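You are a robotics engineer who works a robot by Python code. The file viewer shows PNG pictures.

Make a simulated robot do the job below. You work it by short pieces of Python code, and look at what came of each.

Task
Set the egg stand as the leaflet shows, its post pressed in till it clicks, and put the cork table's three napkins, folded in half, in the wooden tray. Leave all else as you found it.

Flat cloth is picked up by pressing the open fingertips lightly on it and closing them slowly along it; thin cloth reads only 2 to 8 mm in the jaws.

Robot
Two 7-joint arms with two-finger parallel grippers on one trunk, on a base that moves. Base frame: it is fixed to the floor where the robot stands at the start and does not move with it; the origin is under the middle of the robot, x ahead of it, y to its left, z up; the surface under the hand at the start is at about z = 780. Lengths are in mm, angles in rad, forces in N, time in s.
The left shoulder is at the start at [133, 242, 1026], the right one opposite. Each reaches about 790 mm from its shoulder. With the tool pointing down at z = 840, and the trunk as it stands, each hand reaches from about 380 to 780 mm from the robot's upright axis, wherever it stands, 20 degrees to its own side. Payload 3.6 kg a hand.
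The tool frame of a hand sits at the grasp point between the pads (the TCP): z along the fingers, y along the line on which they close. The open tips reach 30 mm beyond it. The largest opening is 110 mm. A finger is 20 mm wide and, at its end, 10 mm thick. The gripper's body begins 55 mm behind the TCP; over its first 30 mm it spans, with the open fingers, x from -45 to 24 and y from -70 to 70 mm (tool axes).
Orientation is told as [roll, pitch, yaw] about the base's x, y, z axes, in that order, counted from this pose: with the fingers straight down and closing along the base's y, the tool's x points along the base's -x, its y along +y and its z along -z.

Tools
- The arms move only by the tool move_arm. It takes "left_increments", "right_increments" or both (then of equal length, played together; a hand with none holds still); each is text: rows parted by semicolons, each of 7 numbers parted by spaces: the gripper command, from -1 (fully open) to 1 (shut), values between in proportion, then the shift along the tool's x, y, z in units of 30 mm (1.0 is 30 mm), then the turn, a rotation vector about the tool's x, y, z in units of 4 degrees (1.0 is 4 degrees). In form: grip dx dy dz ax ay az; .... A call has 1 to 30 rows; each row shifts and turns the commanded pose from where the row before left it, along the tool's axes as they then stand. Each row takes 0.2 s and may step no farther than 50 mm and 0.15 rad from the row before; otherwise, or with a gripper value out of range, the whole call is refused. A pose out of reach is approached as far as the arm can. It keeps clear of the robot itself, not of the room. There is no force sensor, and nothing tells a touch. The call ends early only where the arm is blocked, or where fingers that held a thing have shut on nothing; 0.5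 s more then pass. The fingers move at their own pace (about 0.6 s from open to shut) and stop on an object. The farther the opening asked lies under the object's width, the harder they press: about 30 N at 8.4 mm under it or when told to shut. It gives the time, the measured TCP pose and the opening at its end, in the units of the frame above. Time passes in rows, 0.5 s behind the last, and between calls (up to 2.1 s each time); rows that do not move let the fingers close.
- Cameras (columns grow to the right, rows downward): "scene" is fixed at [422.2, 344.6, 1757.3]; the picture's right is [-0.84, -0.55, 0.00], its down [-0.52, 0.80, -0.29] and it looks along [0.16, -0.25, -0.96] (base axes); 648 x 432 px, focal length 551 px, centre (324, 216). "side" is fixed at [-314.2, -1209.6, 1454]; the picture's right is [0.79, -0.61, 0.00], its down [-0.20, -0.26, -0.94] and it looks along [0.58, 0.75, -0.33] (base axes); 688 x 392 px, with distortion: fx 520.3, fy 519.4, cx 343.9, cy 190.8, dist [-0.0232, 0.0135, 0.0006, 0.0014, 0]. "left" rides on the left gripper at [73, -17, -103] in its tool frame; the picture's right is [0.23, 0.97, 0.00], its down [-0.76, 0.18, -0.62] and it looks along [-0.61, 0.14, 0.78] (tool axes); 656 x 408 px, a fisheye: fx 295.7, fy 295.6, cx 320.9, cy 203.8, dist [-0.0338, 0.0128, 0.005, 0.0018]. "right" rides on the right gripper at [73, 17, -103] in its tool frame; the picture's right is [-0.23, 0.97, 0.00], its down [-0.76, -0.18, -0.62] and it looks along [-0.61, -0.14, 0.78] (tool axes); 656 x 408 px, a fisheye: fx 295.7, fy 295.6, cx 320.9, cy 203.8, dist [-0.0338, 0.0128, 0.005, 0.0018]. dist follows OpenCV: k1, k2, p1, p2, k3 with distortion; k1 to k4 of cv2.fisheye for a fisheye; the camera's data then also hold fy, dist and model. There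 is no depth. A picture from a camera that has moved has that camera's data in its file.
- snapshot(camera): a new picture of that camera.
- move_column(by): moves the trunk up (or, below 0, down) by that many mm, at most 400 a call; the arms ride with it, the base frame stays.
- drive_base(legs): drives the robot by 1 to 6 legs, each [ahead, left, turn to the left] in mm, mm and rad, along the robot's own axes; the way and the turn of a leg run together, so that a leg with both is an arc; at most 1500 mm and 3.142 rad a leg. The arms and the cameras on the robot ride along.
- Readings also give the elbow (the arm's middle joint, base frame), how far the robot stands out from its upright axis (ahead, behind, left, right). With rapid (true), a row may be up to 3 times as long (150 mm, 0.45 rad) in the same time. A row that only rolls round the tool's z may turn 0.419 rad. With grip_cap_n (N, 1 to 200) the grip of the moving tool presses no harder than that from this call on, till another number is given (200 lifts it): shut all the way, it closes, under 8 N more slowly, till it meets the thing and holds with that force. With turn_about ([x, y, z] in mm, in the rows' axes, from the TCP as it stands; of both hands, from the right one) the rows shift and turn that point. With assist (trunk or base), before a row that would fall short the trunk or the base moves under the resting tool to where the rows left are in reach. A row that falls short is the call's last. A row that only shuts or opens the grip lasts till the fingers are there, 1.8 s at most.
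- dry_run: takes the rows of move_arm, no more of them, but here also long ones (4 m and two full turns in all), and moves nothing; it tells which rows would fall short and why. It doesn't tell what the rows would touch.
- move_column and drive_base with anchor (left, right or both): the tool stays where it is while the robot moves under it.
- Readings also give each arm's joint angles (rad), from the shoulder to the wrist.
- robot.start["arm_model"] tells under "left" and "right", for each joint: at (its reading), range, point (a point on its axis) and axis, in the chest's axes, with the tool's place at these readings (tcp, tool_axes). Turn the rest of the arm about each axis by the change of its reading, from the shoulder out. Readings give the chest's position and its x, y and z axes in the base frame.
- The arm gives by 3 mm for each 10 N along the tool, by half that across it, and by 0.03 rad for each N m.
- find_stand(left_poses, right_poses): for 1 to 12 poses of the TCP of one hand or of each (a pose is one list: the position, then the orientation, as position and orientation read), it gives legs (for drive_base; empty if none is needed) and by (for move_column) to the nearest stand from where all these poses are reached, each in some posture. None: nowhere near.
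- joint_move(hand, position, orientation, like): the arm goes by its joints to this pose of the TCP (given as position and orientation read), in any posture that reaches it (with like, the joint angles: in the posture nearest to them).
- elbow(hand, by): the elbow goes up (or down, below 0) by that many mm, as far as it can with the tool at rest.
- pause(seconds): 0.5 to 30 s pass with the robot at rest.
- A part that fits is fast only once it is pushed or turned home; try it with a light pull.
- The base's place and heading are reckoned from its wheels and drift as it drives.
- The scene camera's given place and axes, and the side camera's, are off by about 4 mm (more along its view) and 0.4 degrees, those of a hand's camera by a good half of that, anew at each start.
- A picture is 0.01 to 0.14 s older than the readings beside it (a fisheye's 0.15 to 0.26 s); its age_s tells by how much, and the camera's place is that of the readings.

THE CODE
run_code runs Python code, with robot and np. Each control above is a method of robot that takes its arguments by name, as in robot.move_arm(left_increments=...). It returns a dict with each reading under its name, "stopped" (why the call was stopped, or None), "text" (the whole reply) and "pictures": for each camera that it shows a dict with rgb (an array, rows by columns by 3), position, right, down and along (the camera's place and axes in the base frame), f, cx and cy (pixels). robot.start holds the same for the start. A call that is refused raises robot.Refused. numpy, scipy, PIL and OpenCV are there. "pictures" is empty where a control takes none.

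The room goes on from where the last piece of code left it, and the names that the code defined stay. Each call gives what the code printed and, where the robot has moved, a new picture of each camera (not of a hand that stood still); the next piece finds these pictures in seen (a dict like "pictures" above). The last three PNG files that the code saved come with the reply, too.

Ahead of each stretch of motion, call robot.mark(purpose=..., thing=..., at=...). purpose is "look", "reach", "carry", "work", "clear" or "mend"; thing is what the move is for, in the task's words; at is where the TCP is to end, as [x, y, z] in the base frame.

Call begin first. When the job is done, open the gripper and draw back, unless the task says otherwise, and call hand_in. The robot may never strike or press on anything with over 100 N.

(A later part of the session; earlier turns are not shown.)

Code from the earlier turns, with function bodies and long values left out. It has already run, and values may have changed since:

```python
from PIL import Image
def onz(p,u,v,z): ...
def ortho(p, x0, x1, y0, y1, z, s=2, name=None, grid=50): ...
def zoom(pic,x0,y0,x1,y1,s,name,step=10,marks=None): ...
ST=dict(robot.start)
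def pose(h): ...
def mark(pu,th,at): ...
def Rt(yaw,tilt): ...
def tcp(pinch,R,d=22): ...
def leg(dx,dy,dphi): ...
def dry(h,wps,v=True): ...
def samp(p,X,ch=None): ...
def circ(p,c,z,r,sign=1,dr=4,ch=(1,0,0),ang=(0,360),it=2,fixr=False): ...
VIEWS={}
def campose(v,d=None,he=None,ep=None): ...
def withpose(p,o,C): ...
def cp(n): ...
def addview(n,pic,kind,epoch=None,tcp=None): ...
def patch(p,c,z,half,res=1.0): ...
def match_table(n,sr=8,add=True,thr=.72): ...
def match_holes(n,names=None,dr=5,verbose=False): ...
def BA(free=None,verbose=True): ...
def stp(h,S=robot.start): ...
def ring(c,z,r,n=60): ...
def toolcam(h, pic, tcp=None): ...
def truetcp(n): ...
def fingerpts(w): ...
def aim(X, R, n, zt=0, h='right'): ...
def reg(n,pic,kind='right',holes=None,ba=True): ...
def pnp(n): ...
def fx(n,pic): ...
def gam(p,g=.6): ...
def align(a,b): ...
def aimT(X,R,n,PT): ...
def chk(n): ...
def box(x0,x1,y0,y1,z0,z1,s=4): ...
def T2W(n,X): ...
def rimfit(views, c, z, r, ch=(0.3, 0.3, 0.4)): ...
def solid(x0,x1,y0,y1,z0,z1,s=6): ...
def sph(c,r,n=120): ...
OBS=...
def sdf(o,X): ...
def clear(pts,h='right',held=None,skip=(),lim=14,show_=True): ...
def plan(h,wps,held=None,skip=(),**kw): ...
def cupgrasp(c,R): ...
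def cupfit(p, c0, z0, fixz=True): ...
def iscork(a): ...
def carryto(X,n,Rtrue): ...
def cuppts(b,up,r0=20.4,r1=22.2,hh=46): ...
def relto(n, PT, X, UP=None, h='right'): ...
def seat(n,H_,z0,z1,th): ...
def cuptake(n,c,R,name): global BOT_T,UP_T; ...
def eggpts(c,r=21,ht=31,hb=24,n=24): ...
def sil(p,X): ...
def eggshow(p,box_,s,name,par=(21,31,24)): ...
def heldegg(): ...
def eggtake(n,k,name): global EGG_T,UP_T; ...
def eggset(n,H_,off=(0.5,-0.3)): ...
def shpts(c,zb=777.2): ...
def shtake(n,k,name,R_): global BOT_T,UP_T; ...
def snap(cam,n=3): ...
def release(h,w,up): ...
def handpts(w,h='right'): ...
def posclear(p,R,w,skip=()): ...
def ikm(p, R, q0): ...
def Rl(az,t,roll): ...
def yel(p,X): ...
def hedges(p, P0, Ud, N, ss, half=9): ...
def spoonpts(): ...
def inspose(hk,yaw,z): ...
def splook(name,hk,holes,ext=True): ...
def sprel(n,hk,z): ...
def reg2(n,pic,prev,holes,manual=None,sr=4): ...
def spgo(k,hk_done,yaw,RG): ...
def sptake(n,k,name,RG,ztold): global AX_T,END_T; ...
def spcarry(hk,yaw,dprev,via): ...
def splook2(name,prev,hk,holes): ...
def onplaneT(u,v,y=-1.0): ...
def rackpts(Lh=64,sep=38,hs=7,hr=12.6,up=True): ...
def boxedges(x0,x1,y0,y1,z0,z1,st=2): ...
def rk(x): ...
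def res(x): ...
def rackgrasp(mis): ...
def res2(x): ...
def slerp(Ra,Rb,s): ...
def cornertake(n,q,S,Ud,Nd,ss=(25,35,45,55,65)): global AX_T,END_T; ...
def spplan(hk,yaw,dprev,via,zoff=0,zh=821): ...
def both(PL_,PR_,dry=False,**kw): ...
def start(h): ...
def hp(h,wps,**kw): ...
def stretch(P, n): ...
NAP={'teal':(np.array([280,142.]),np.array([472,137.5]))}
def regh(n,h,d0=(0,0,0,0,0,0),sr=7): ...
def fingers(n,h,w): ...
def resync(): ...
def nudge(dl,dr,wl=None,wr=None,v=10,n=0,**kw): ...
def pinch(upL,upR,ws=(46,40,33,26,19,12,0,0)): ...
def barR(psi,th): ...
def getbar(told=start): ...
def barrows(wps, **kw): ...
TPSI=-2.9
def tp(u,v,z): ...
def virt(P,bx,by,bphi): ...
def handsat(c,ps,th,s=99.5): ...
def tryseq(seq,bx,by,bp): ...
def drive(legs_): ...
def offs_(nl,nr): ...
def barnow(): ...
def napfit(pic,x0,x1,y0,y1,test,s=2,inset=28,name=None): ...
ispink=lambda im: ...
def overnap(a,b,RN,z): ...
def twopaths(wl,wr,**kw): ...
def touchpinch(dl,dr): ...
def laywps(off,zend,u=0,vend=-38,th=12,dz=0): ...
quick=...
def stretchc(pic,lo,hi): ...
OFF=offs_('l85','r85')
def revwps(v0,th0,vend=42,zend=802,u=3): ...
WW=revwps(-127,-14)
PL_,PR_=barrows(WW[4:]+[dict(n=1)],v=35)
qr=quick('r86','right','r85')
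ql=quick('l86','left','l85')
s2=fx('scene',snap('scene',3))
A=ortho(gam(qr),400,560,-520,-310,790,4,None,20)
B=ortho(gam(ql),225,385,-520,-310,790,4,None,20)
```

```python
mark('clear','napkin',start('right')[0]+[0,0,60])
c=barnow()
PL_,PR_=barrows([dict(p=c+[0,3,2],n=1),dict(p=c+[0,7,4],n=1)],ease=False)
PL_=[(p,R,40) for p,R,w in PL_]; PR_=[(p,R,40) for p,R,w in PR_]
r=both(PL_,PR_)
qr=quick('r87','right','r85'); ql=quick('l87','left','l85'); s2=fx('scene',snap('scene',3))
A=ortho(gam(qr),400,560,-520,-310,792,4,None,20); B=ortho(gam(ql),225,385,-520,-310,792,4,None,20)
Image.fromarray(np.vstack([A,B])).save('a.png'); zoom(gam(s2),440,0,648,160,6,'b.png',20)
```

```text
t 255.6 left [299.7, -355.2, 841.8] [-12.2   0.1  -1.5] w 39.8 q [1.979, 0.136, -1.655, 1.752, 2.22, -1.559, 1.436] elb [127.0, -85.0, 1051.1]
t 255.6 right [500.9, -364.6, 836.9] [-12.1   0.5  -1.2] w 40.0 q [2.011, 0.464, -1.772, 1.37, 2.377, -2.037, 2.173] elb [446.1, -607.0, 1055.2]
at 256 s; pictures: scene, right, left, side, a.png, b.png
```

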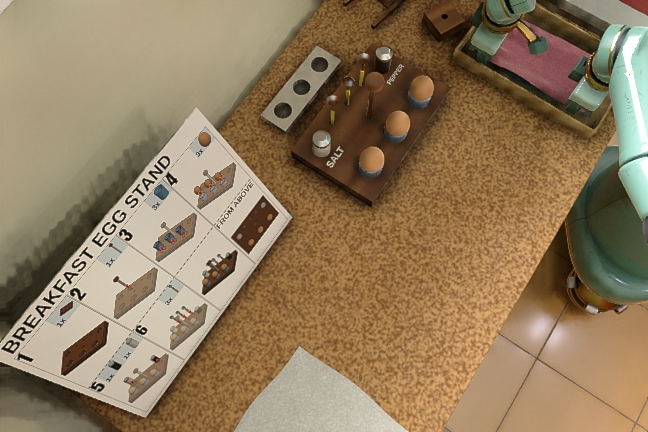

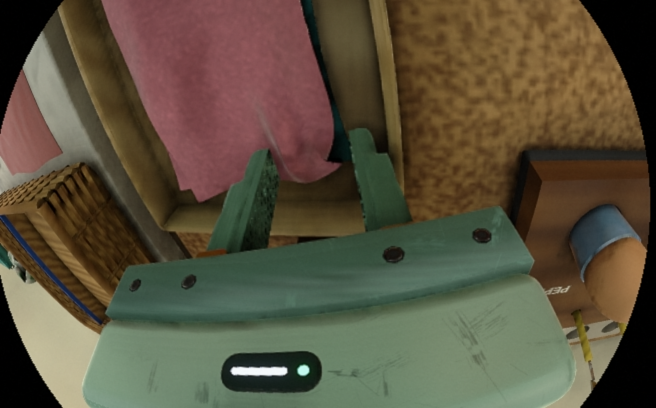

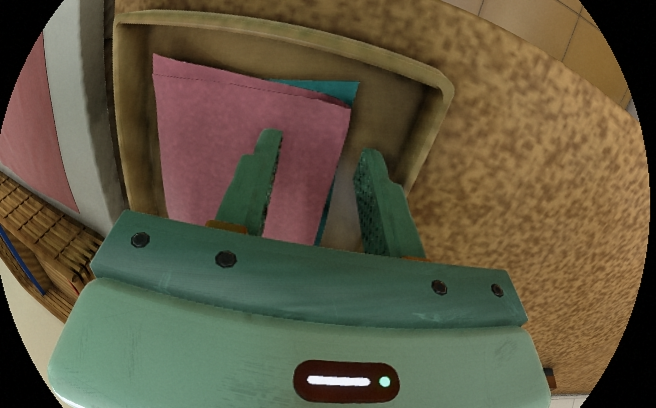

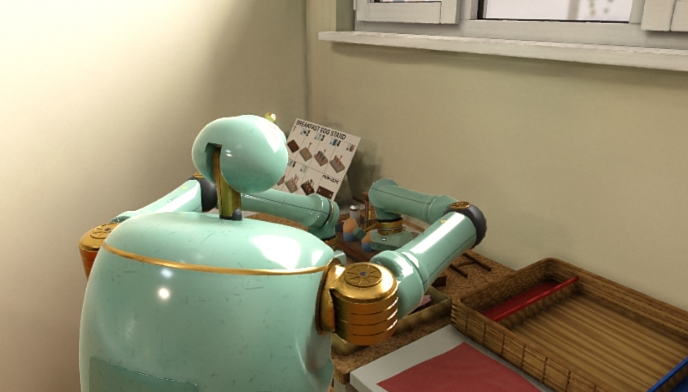

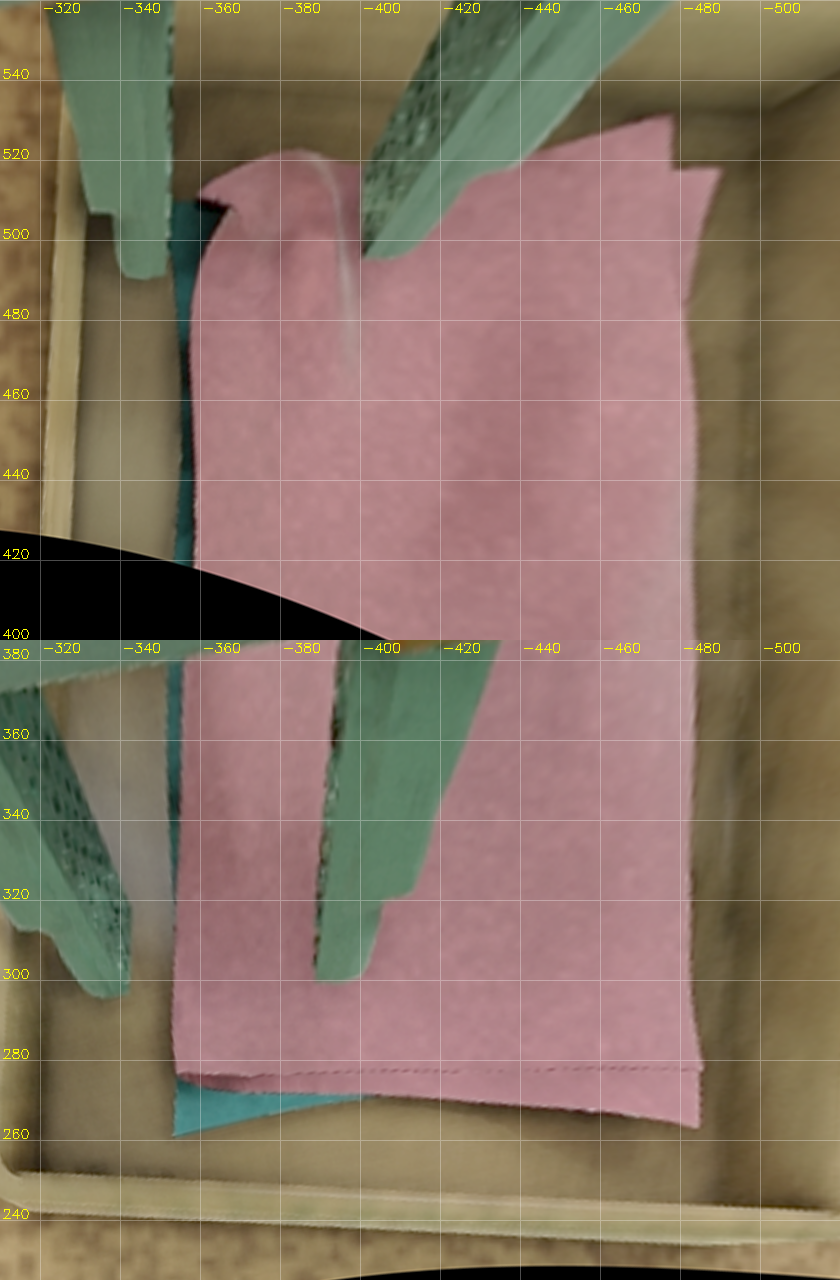

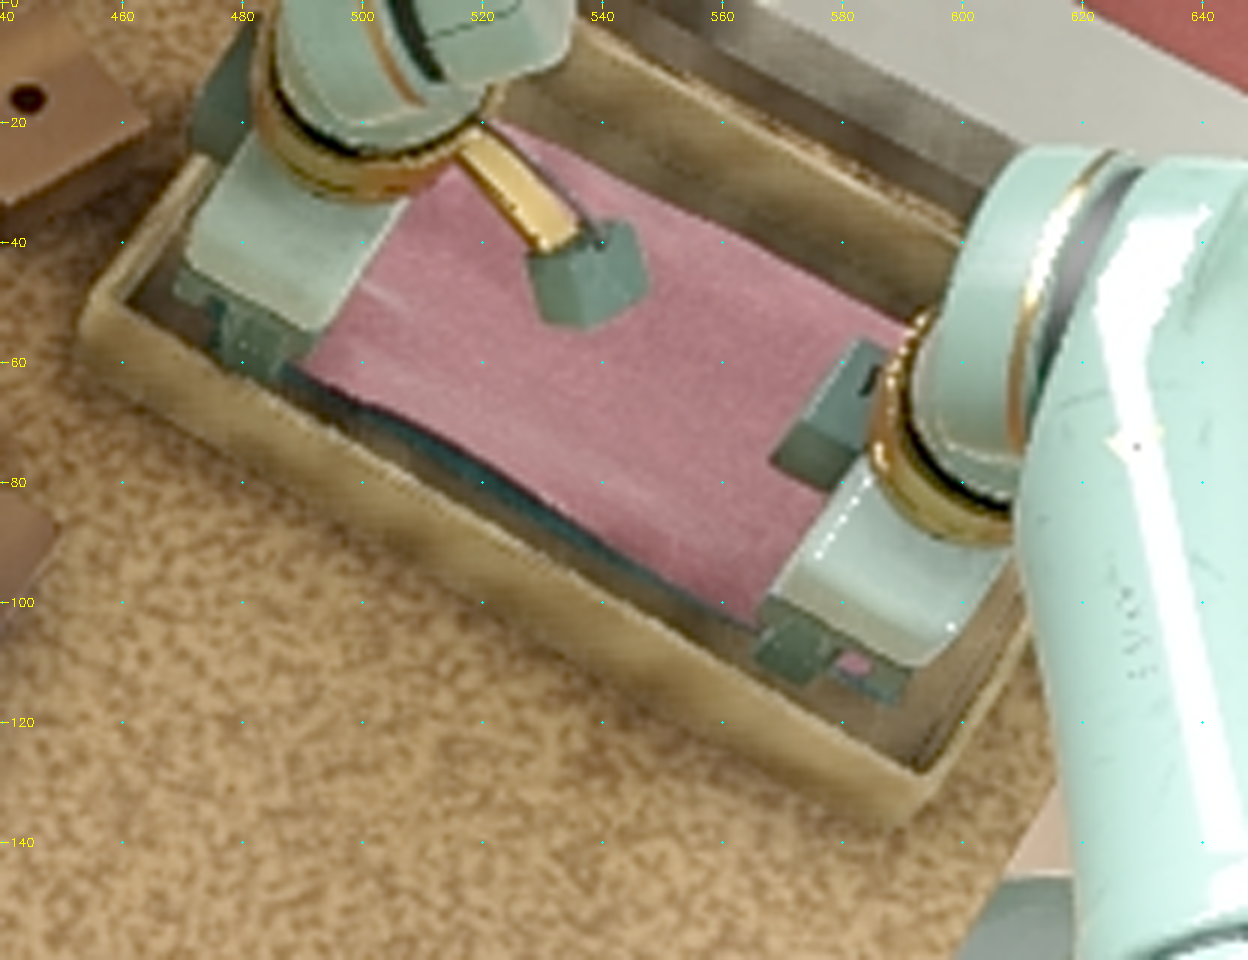

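```python
ims=[ortho(gam(cp(n)),190,600,280,680,778.5,1.5,None,50) for n in('l0','l75')]+[ortho(gam(s2),190,600,280,680,778.5,1.5,None,50)]
Image.fromarray(np.hstack(ims)).save('a.png')
l78=cp('l78')
for uv in[(574,2),(545,62),(520,112)]: print('skirting foot',onz(l78,*uv,0))
zoom(gam(l78),440,0,656,260,4,'b.png',20)
pkg=[handsat((377,451,z),0,0) for z in(850,779,900)]+[handsat((290,400,915),17.5,0)]
for bx,by,bp in[(-35,-20,.96),(-35,-40,.96),(-35,-20,1.03),(-35,-50,1.03)]:
    print(bx,by,bp,tryseq(pkg,bx,by,bp))
```

```text
skirting foot [-319.63  701.63    0.  ]
skirting foot [ -1.65 659.2    0.  ]
skirting foot [257.55 635.91   0.  ]
-35 -20 0.96 (True, '4 every row is in reach\n')
-35 -40 0.96 (True, '4 every row is in reach\n')
-35 -20 1.03 (True, '4 every row is in reach\n')
-35 -50 1.03 (True, '4 every row is in reach\n')
at 256 s; pictures: scene, side, a.png, b.png
```

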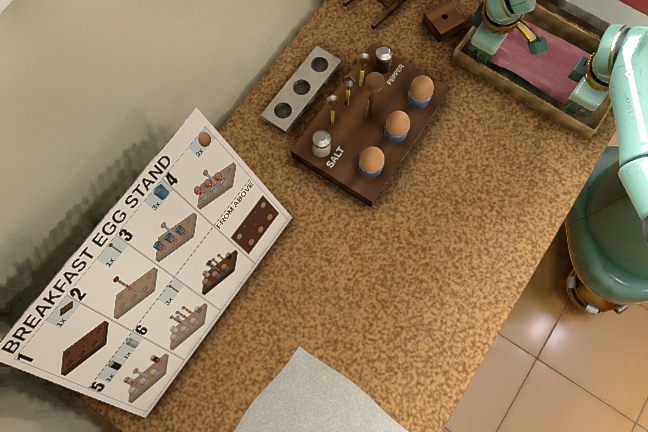

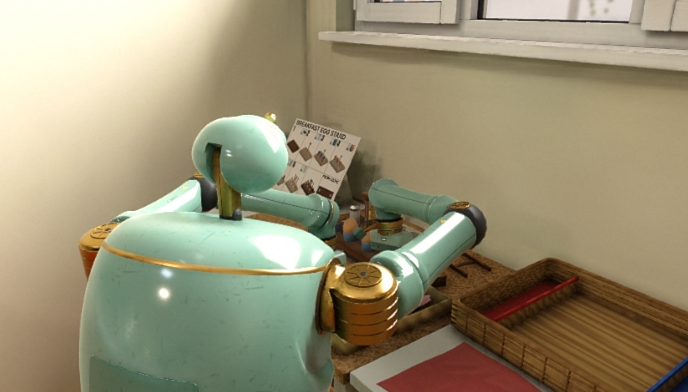

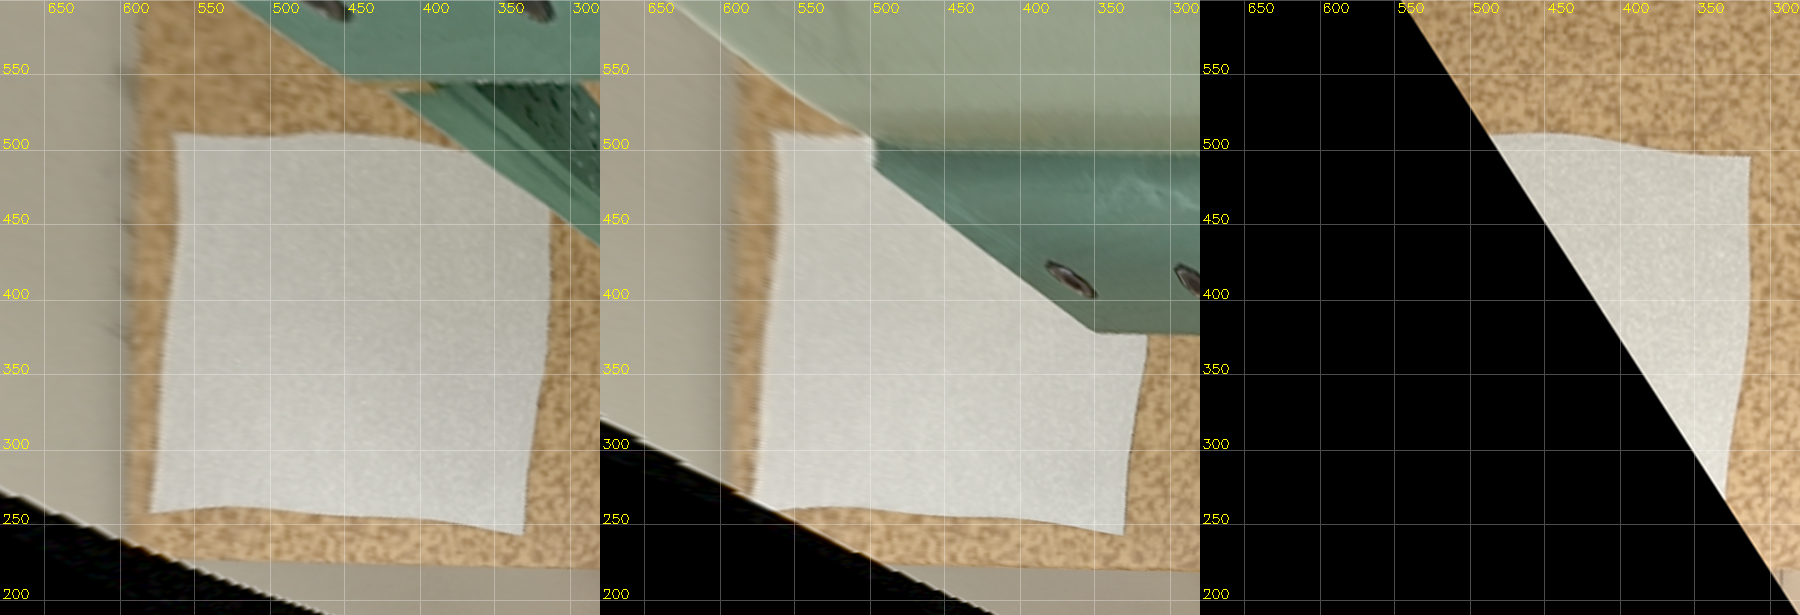

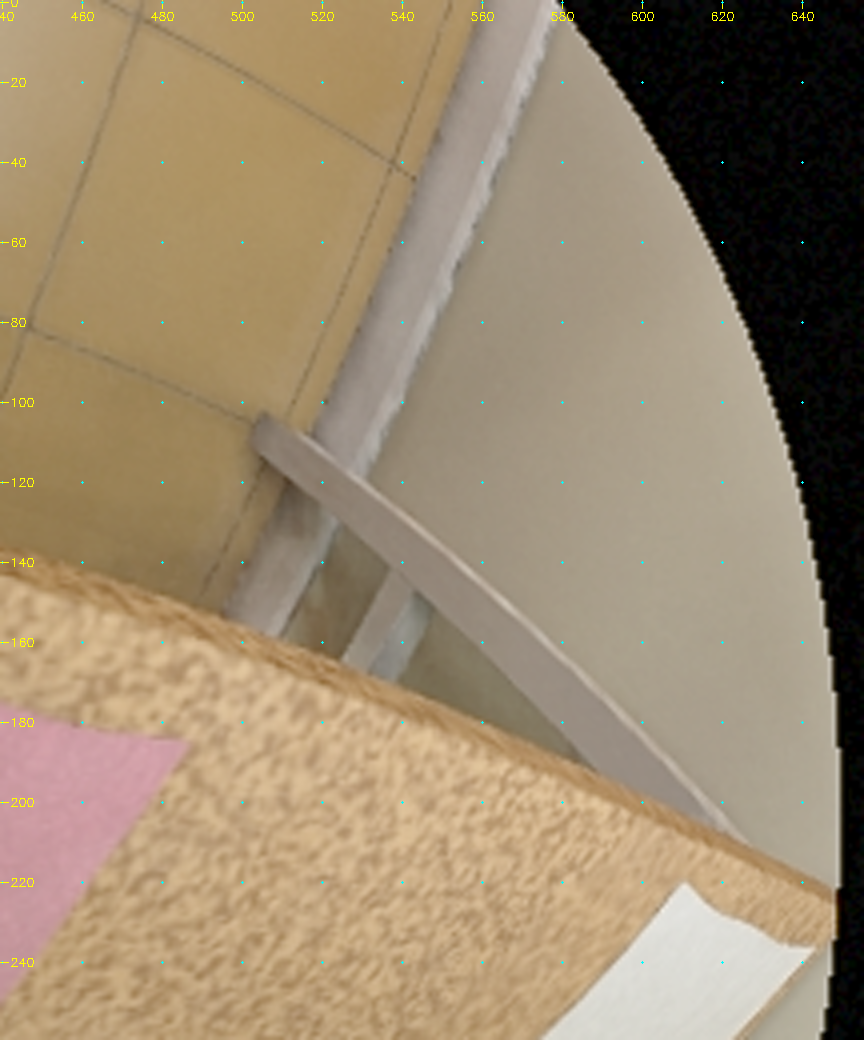

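```python
c=barnow()
PL_,PR_=barrows([dict(p=c+[0,4,36],v=22),dict(p=np.array([368,-295,878.]),R=barR(-4,0),w=52,v=36)])
clear(PL_,'left',skip=('tray',)); clear(PR_,'right',skip=('tray',))
if both(PL_,PR_,dry=True):
    mark('clear','napkin',PR_[-1][0]); r=both(PL_,PR_)
    s2=fx('scene',snap('scene',3)); zoom(gam(s2),440,0,648,160,6,'b.png',20)
    qr=regh('r88','right',VIEWS['r85']['d']); ql=regh('l88','left',VIEWS['l85']['d'])
    ortho(gam(qr),380,560,-520,-310,792,4,'a.png',20)
x0,y0,f0=ST['robot x, y, heading']
L1=leg(0,-200-y0,0); L2=leg(-35-x0,165,.99-f0); print(L1,L2,ST['left_elbow'],ST['right_elbow'])
```

```text
clear: {}
clear: {}
6 every row is in reach
t 257.4 left [266.9, -289.1, 912.7] [-0.4 -0.1 -2.6] w 51.3 q [2.232, 0.269, -1.679, 1.885, 2.419, -1.747, 1.491] elb [87.0, -62.0, 1127.0]
t 257.4 right [468.2, -302.0, 908.6] [-0.2 -0.2 -2.6] w 51.1 q [2.094, 0.4, -1.651, 1.384, 2.389, -1.962, 2.253] elb [437.1, -588.9, 1085.1]
r88 (26, 0) [-1.84  0.76 -2.32 -9.59  1.2  -2.38]
l88 (22, 0) [ 1.9  -0.39 -3.04 -5.01 -3.68 -5.44]
[189.91146976215157, 286.10696190896743, 0.0] [163.64651784306434, 71.05309187992799, 0.404] [87.0, -62.0, 1127.0] [437.1, -588.9, 1085.1]
at 257 s; pictures: scene, right, left, side, b.png, a.png
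```

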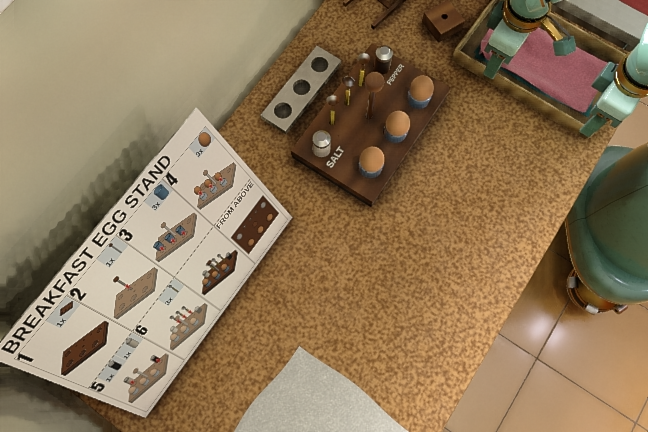

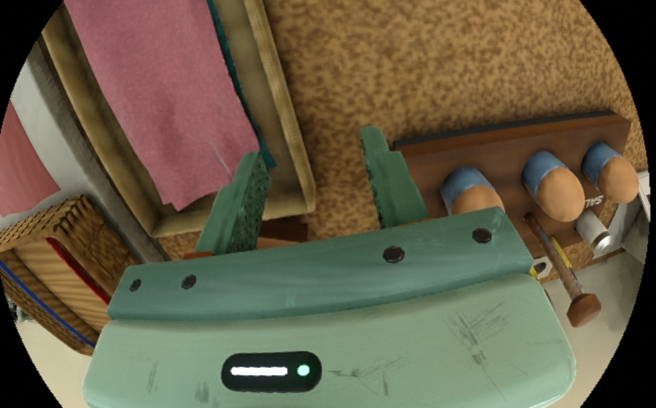

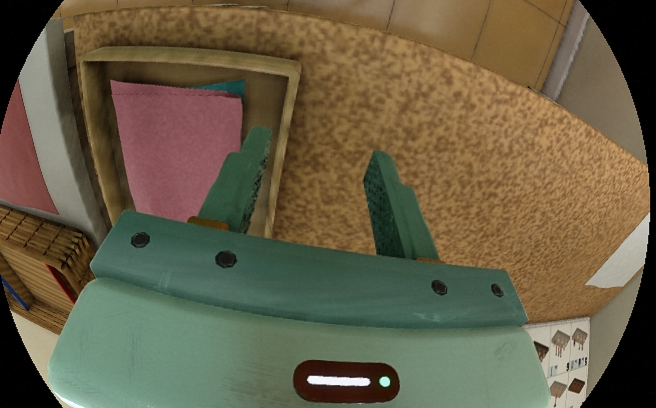

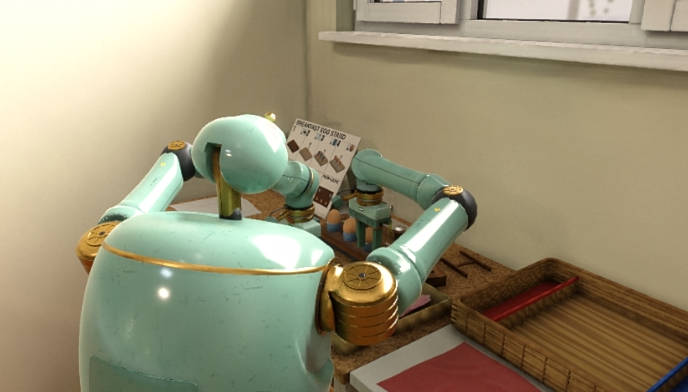

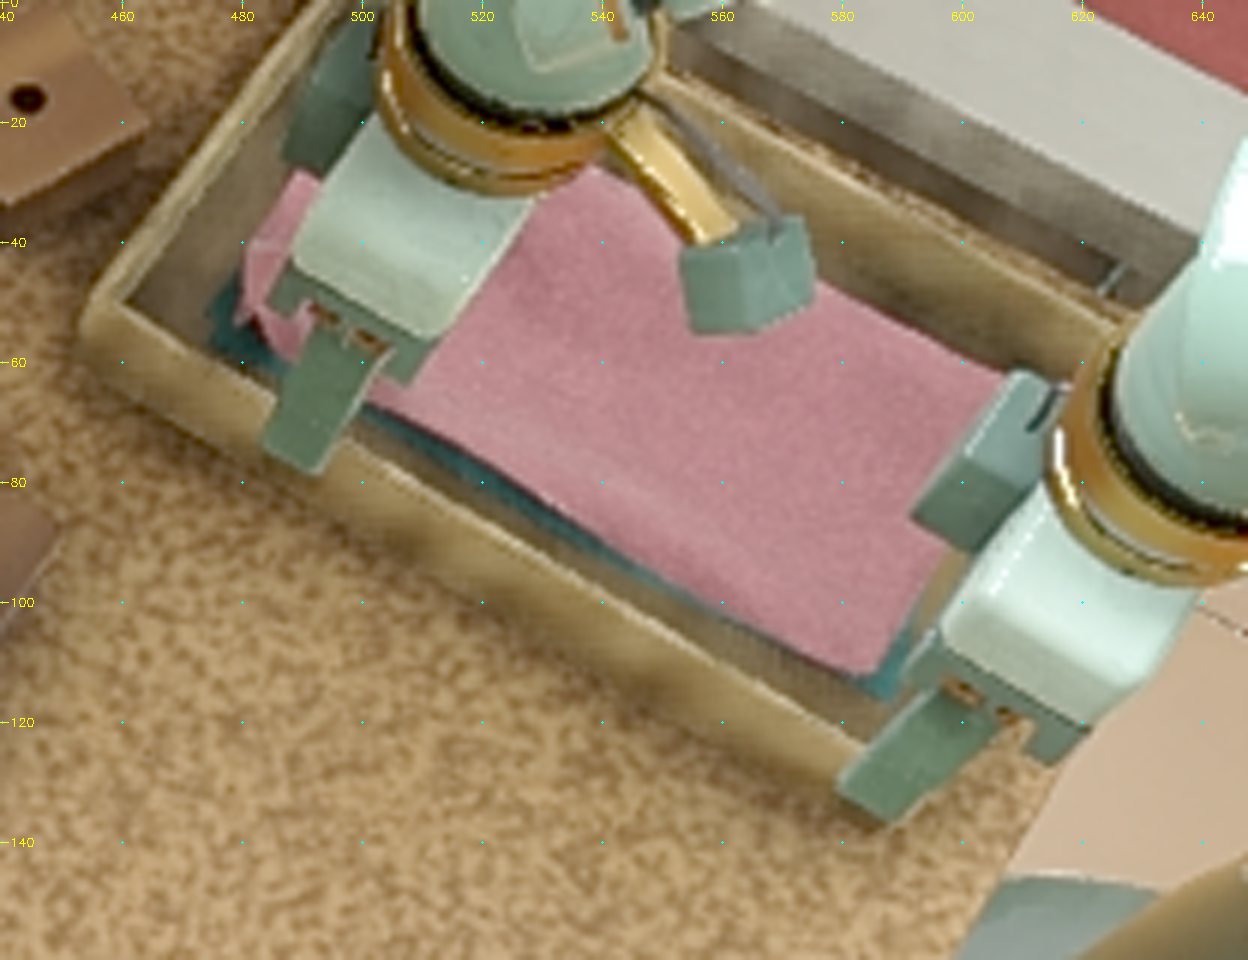

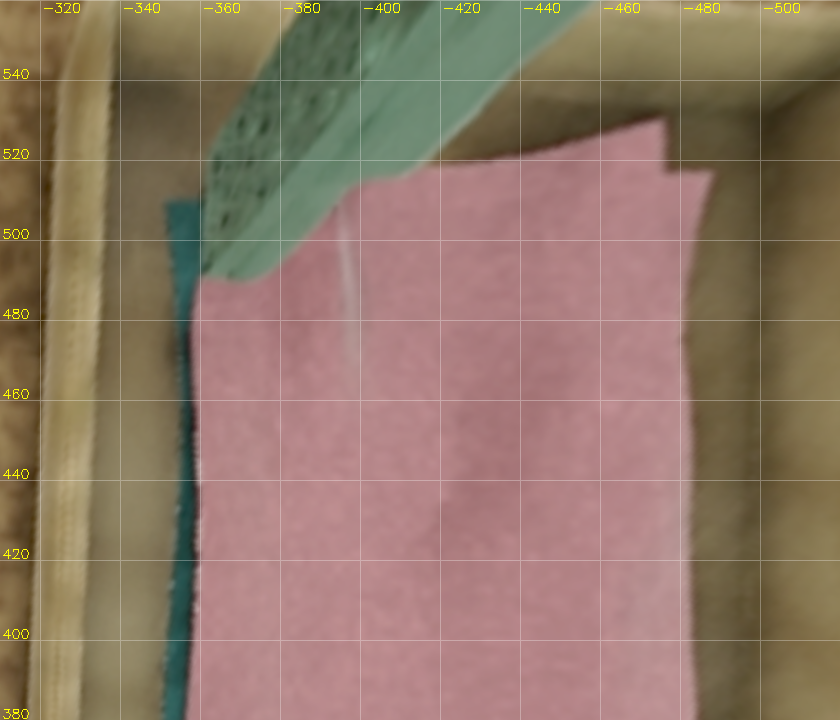

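```python
a,b=np.array([284,453.5]),np.array([483,437.]); NAP['grey']=(a,b)
mark('reach','napkin',np.r_[b,812])
r=drive([L1,L2])
qr=regh('r89','right',(-2,2,-1,0,0,0),sr=12); ql=regh('l89','left',(1,1,-2,0,0,0),sr=12)
Image.fromarray(np.hstack([ortho(gam(q_),190,600,280,640,778.5,1.8,None,50) for q_ in(qr,ql)])).save('a.png')
s2=fx('scene',snap('scene',3)); zoom(gam(s2),440,0,648,160,6,'b.png',20)
```

```text
None [-34.5, -36.6, 0.997] 264.3
t 264.3 left [198.3, 347.9, 912.9] [-0.4 -0.1 21. ] w 51.3 q [2.232, 0.267, -1.679, 1.883, 2.419, -1.749, 1.489] elb [-58.1, 482.9, 1127.0]
t 264.3 right [387.7, 417.0, 908.2] [-0.2 -0.2 21.1] w 51.1 q [2.094, 0.4, -1.651, 1.386, 2.389, -1.962, 2.251] elb [473.9, 141.0, 1084.0]
r89 (71, 0) [ 6.54 -3.72 -1.42 -3.91  1.23 -9.  ]
l89 (12, 0) [  8.02  -0.67  -2.55   0.64  -4.18 -13.06]
at 264 s; pictures: scene, right, left, side, a.png, b.png
```

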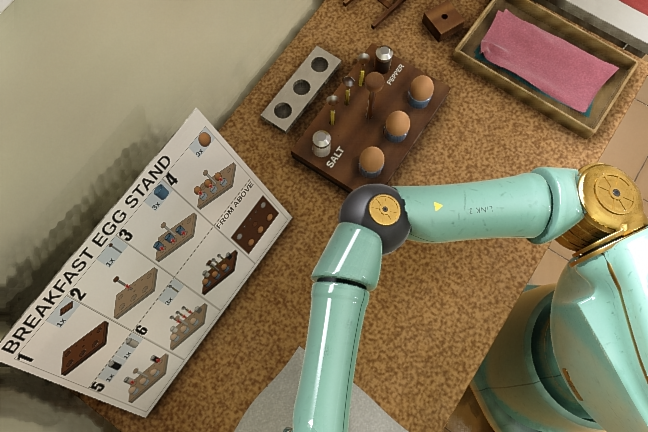

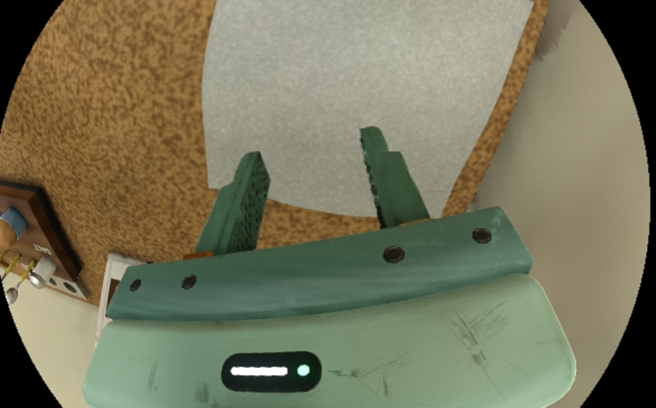

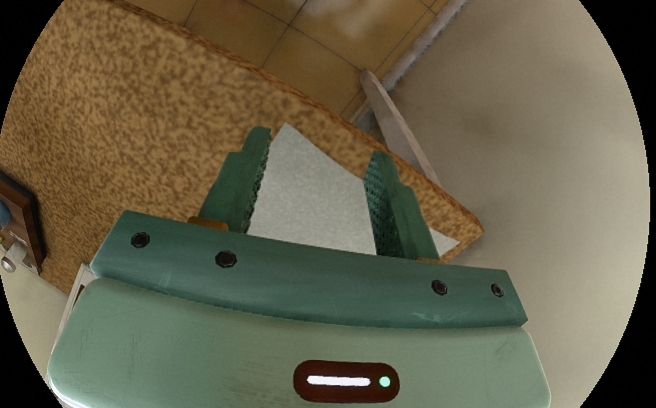

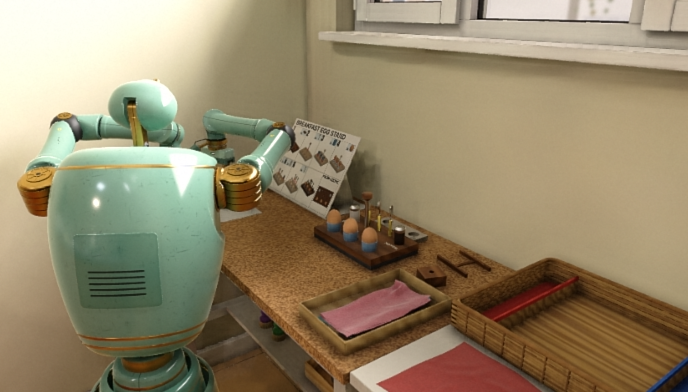

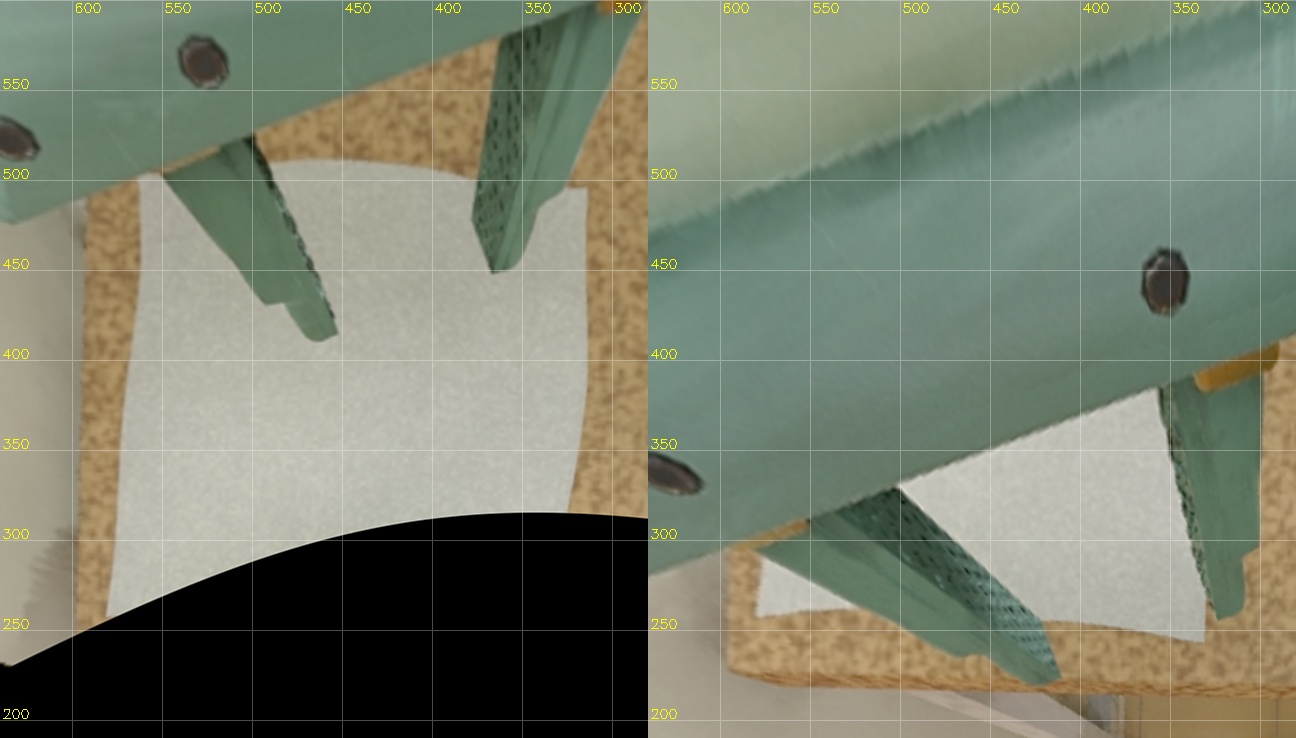

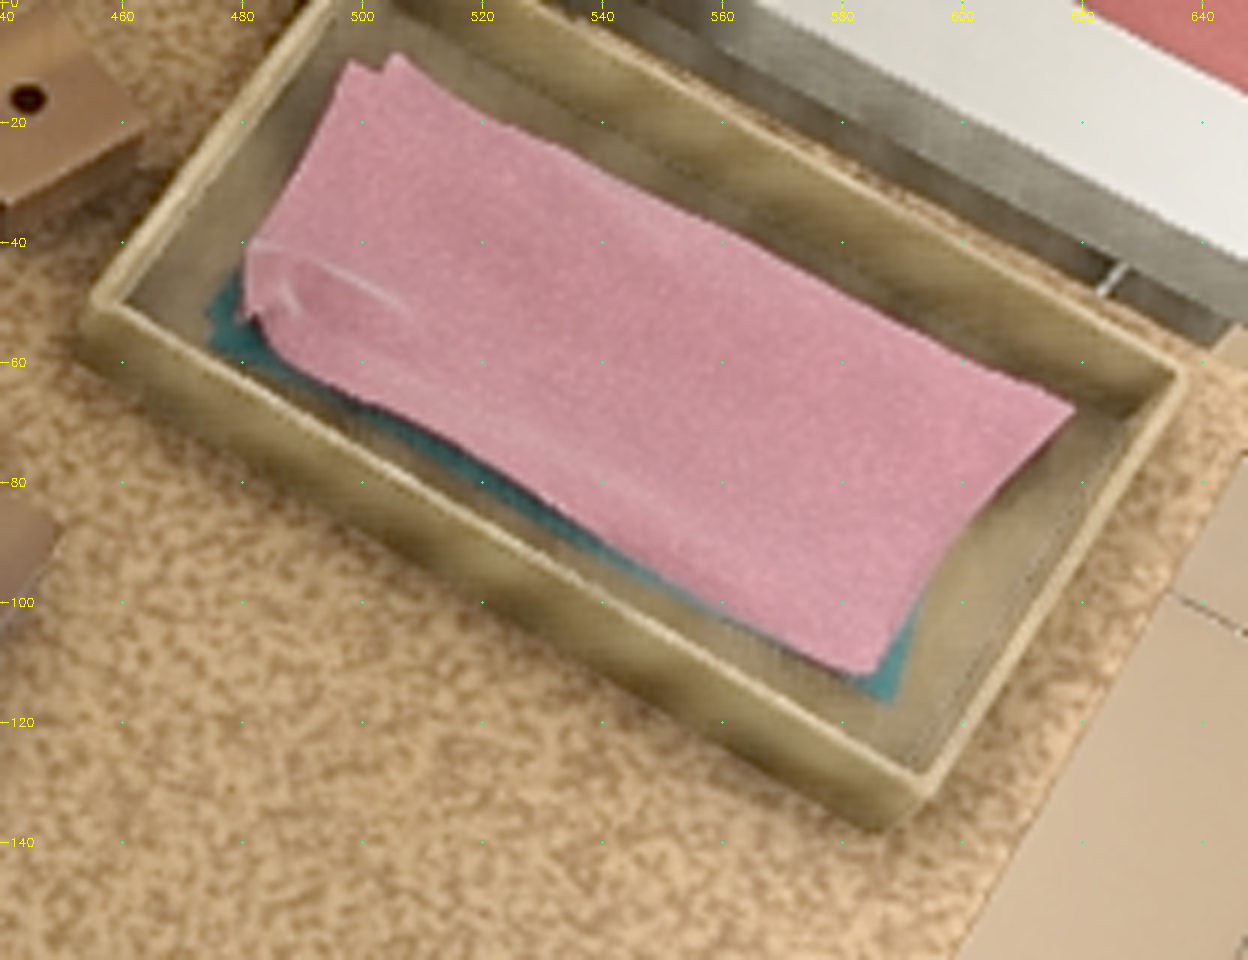

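```python
a,b=np.array([284,454.]),np.array([483,438.]); psi=np.degrees(np.arctan2(*(b-a)[::-1])); RN=Rt(psi+.5,0)
DL=np.array([8.8,-1.8,-2.4]); DR=np.array([6.7,-4.6,-1.2])
hl,hr=overnap(a,b,RN,793)
OBS['lwall']=('b',-1000,900,605,900,0,2000)
W=[]
for h,t in(('left',hl),('right',hr)):
    p,R=start(h); W.append([dict(p=t+np.r_[(p-t)[:2]*.1,22],R=RN,w=50),dict(p=t,v=18),dict(n=1)])
PL_,PR_=twopaths(*W,v=36,wv=.1); clear(PL_,'left'); clear(PR_,'right')
if both(PL_,PR_,dry=True):
    mark('reach','napkin',hr-[0,0,15]); r=both(PL_,PR_); resync()
    qr=regh('r90','right',np.r_[DR,0,0,-9]); ql=regh('l90','left',np.r_[DL,0,0,-13])
    fl,fr=fingers('l90','left',50).mean(0),fingers('r90','right',50).mean(0); print(fl,fr,a,b)
    A=ortho(gam(qr),390,550,290,610,778.5,3,None,20); B=ortho(gam(ql),220,380,290,610,778.5,3,None,20)
    Image.fromarray(np.vstack([A,B])).save('a.png')
```

```text
clear: {}
clear: {}
9 every row is in reach
t 267.0 left [276.0, 459.3, 827.8] [ 0.1  0.1 -4.2] w 51.3 q [1.902, 0.141, -1.613, 1.311, 2.178, -1.862, 0.693] elb [-12.9, 479.0, 1029.1]
t 267.0 right [478.7, 443.4, 827.5] [ 0.1  0.1 -4. ] w 51.1 q [1.936, 0.365, -1.696, 1.016, 2.229, -1.806, 2.278] elb [469.9, 152.9, 1035.9]
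left measured-commanded [ 0.1   0.74 -0.  ]
right measured-commanded [ 0.13 -0.04  0.7 ]
r90 (22, 0) [ 4.72 -0.72 -1.8  -0.08 -0.62 -3.53]
l90 (20, 0) [ 9.02 -0.68 -4.19  2.82  1.   -7.41]
[284.21 456.03 791.2 ] [481.12 441.92 793.1 ] [284. 454.] [483. 438.]
at 267 s; pictures: scene, right, left, side, a.png
```

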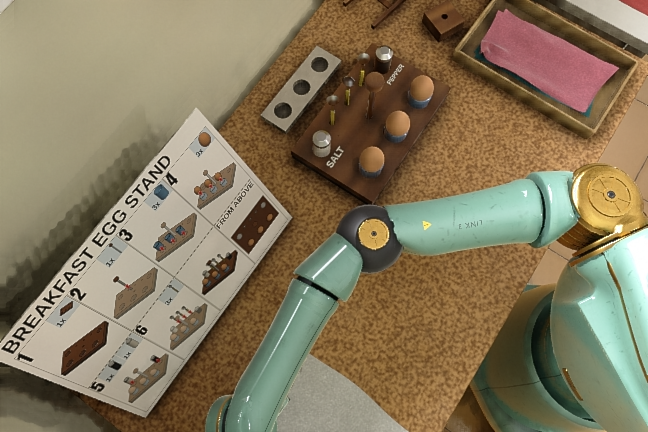

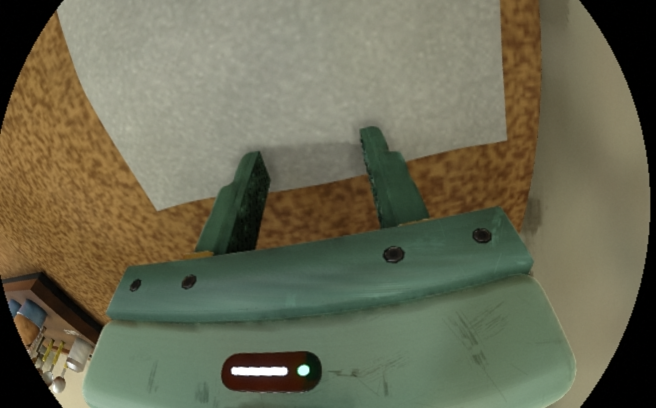

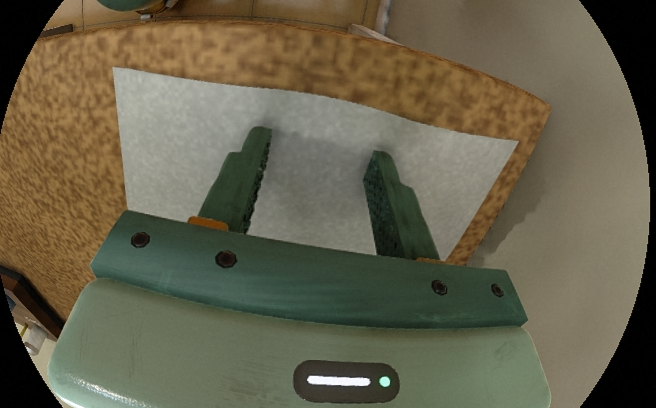

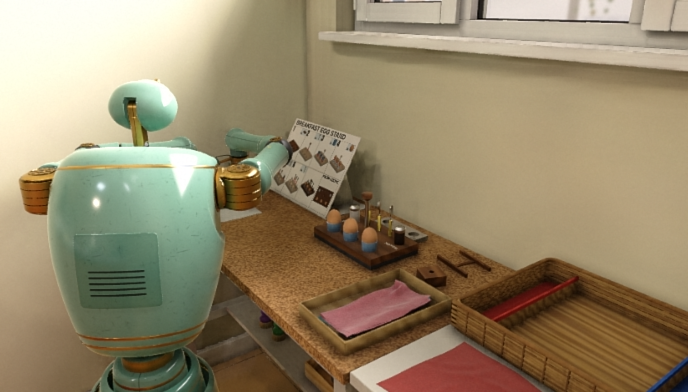

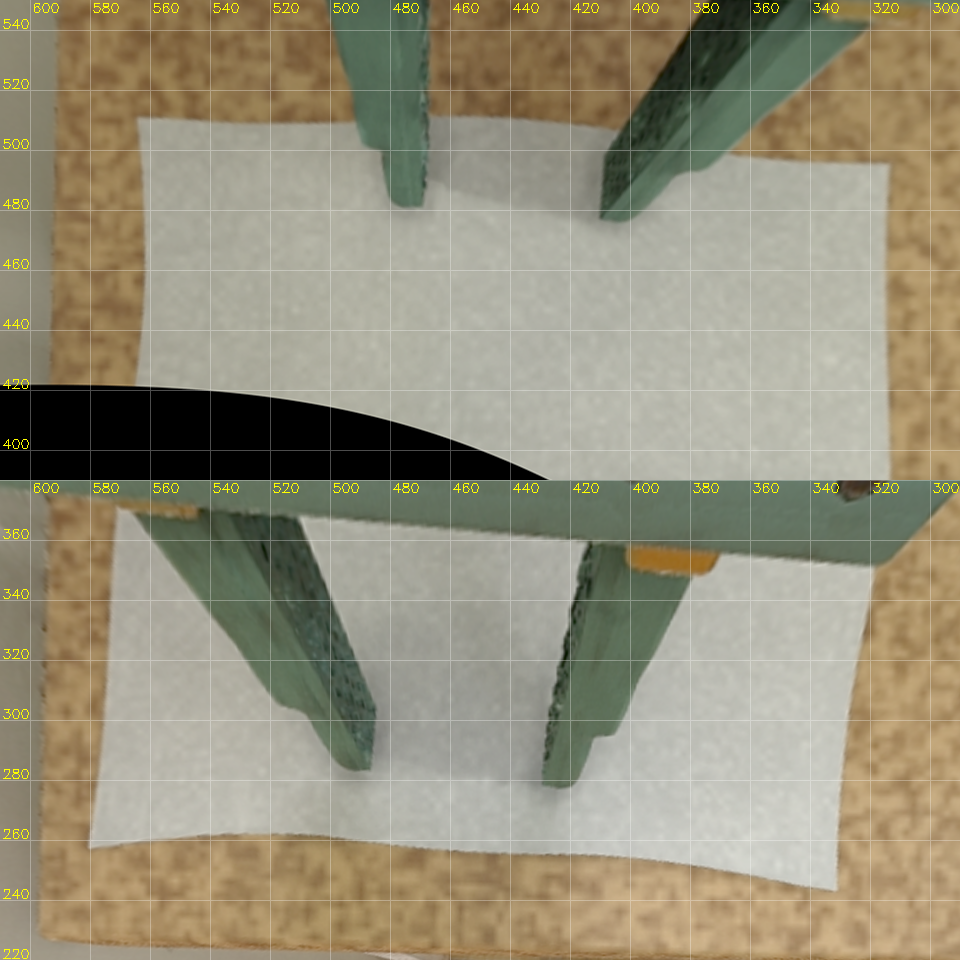

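```python
def touchpinch(dl,dr,keep=1.8):
    e0={h:(pose(h)[0]-start(h)[0])[2] for h in('left','right')}
    mark('reach','napkin',start('right')[0]+dr); nudge(dl,dr,v=8)
    ov={h:(pose(h)[0]-start(h)[0])[2]-e0[h] for h in e0}; print('overtravel',ov)
    if min(ov.values())<.7 or max(ov.values())>5: return False
    mark('work','napkin',start('right')[0]); r=pinch(ov['left']-keep,ov['right']-keep,ws=(44,36,28,20,12,0)); return not r.get('stopped')
okp=touchpinch(np.r_[[284,453.7]-fl[:2],-13.4],np.r_[[483,440.3]-fr[:2],-17.4]); print(okp)
qr=regh('r91','right',VIEWS['r90']['d']); ql=regh('l91','left',VIEWS['l90']['d'])
A=ortho(gam(qr),390,550,290,610,778.5,3,None,20); B=ortho(gam(ql),220,380,290,610,778.5,3,None,20)
Image.fromarray(np.vstack([A,B])).save('a.png'); print(fingers('l91','left',2).mean(0),fingers('r91','right',2).mean(0))
```

```text
t 268.4 left [275.9, 456.2, 816.5] [ 0.1  0.1 -4.1] w 48.3 q [1.88, 0.138, -1.618, 1.314, 2.15, -1.841, 0.691] elb [-11.9, 479.0, 1022.0]
t 268.4 right [479.8, 441.7, 811.7] [ 0.3  0.  -4. ] w 49.9 q [1.906, 0.368, -1.695, 1.018, 2.192, -1.772, 2.258] elb [471.0, 152.2, 1026.9]
overtravel {'left': np.float64(2.1000000000000227), 'right': np.float64(1.6000000000000227)}
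t 275.6 left [275.8, 455.9, 816.9] [-0.2 -0.2 -4.1] w 9.0 q [1.878, 0.143, -1.614, 1.319, 2.15, -1.838, 0.689] elb [-13.0, 479.0, 1020.9]
t 275.6 right [479.4, 441.7, 811.8] [ 0.2  0.1 -4.1] w 2.3 q [1.906, 0.367, -1.695, 1.014, 2.196, -1.773, 2.262] elb [470.8, 153.1, 1027.4]
True
r91 (15, 0) [ 5.4   0.23 -1.17 -1.2   1.21 -4.6 ]
l91 (20, 0) [ 8.86  0.67 -4.03  2.51  0.67 -7.8 ]
[284.   453.77 780.48] [482.44 441.16 778.04]
at 276 s; pictures: scene, right, left, side, a.png
```

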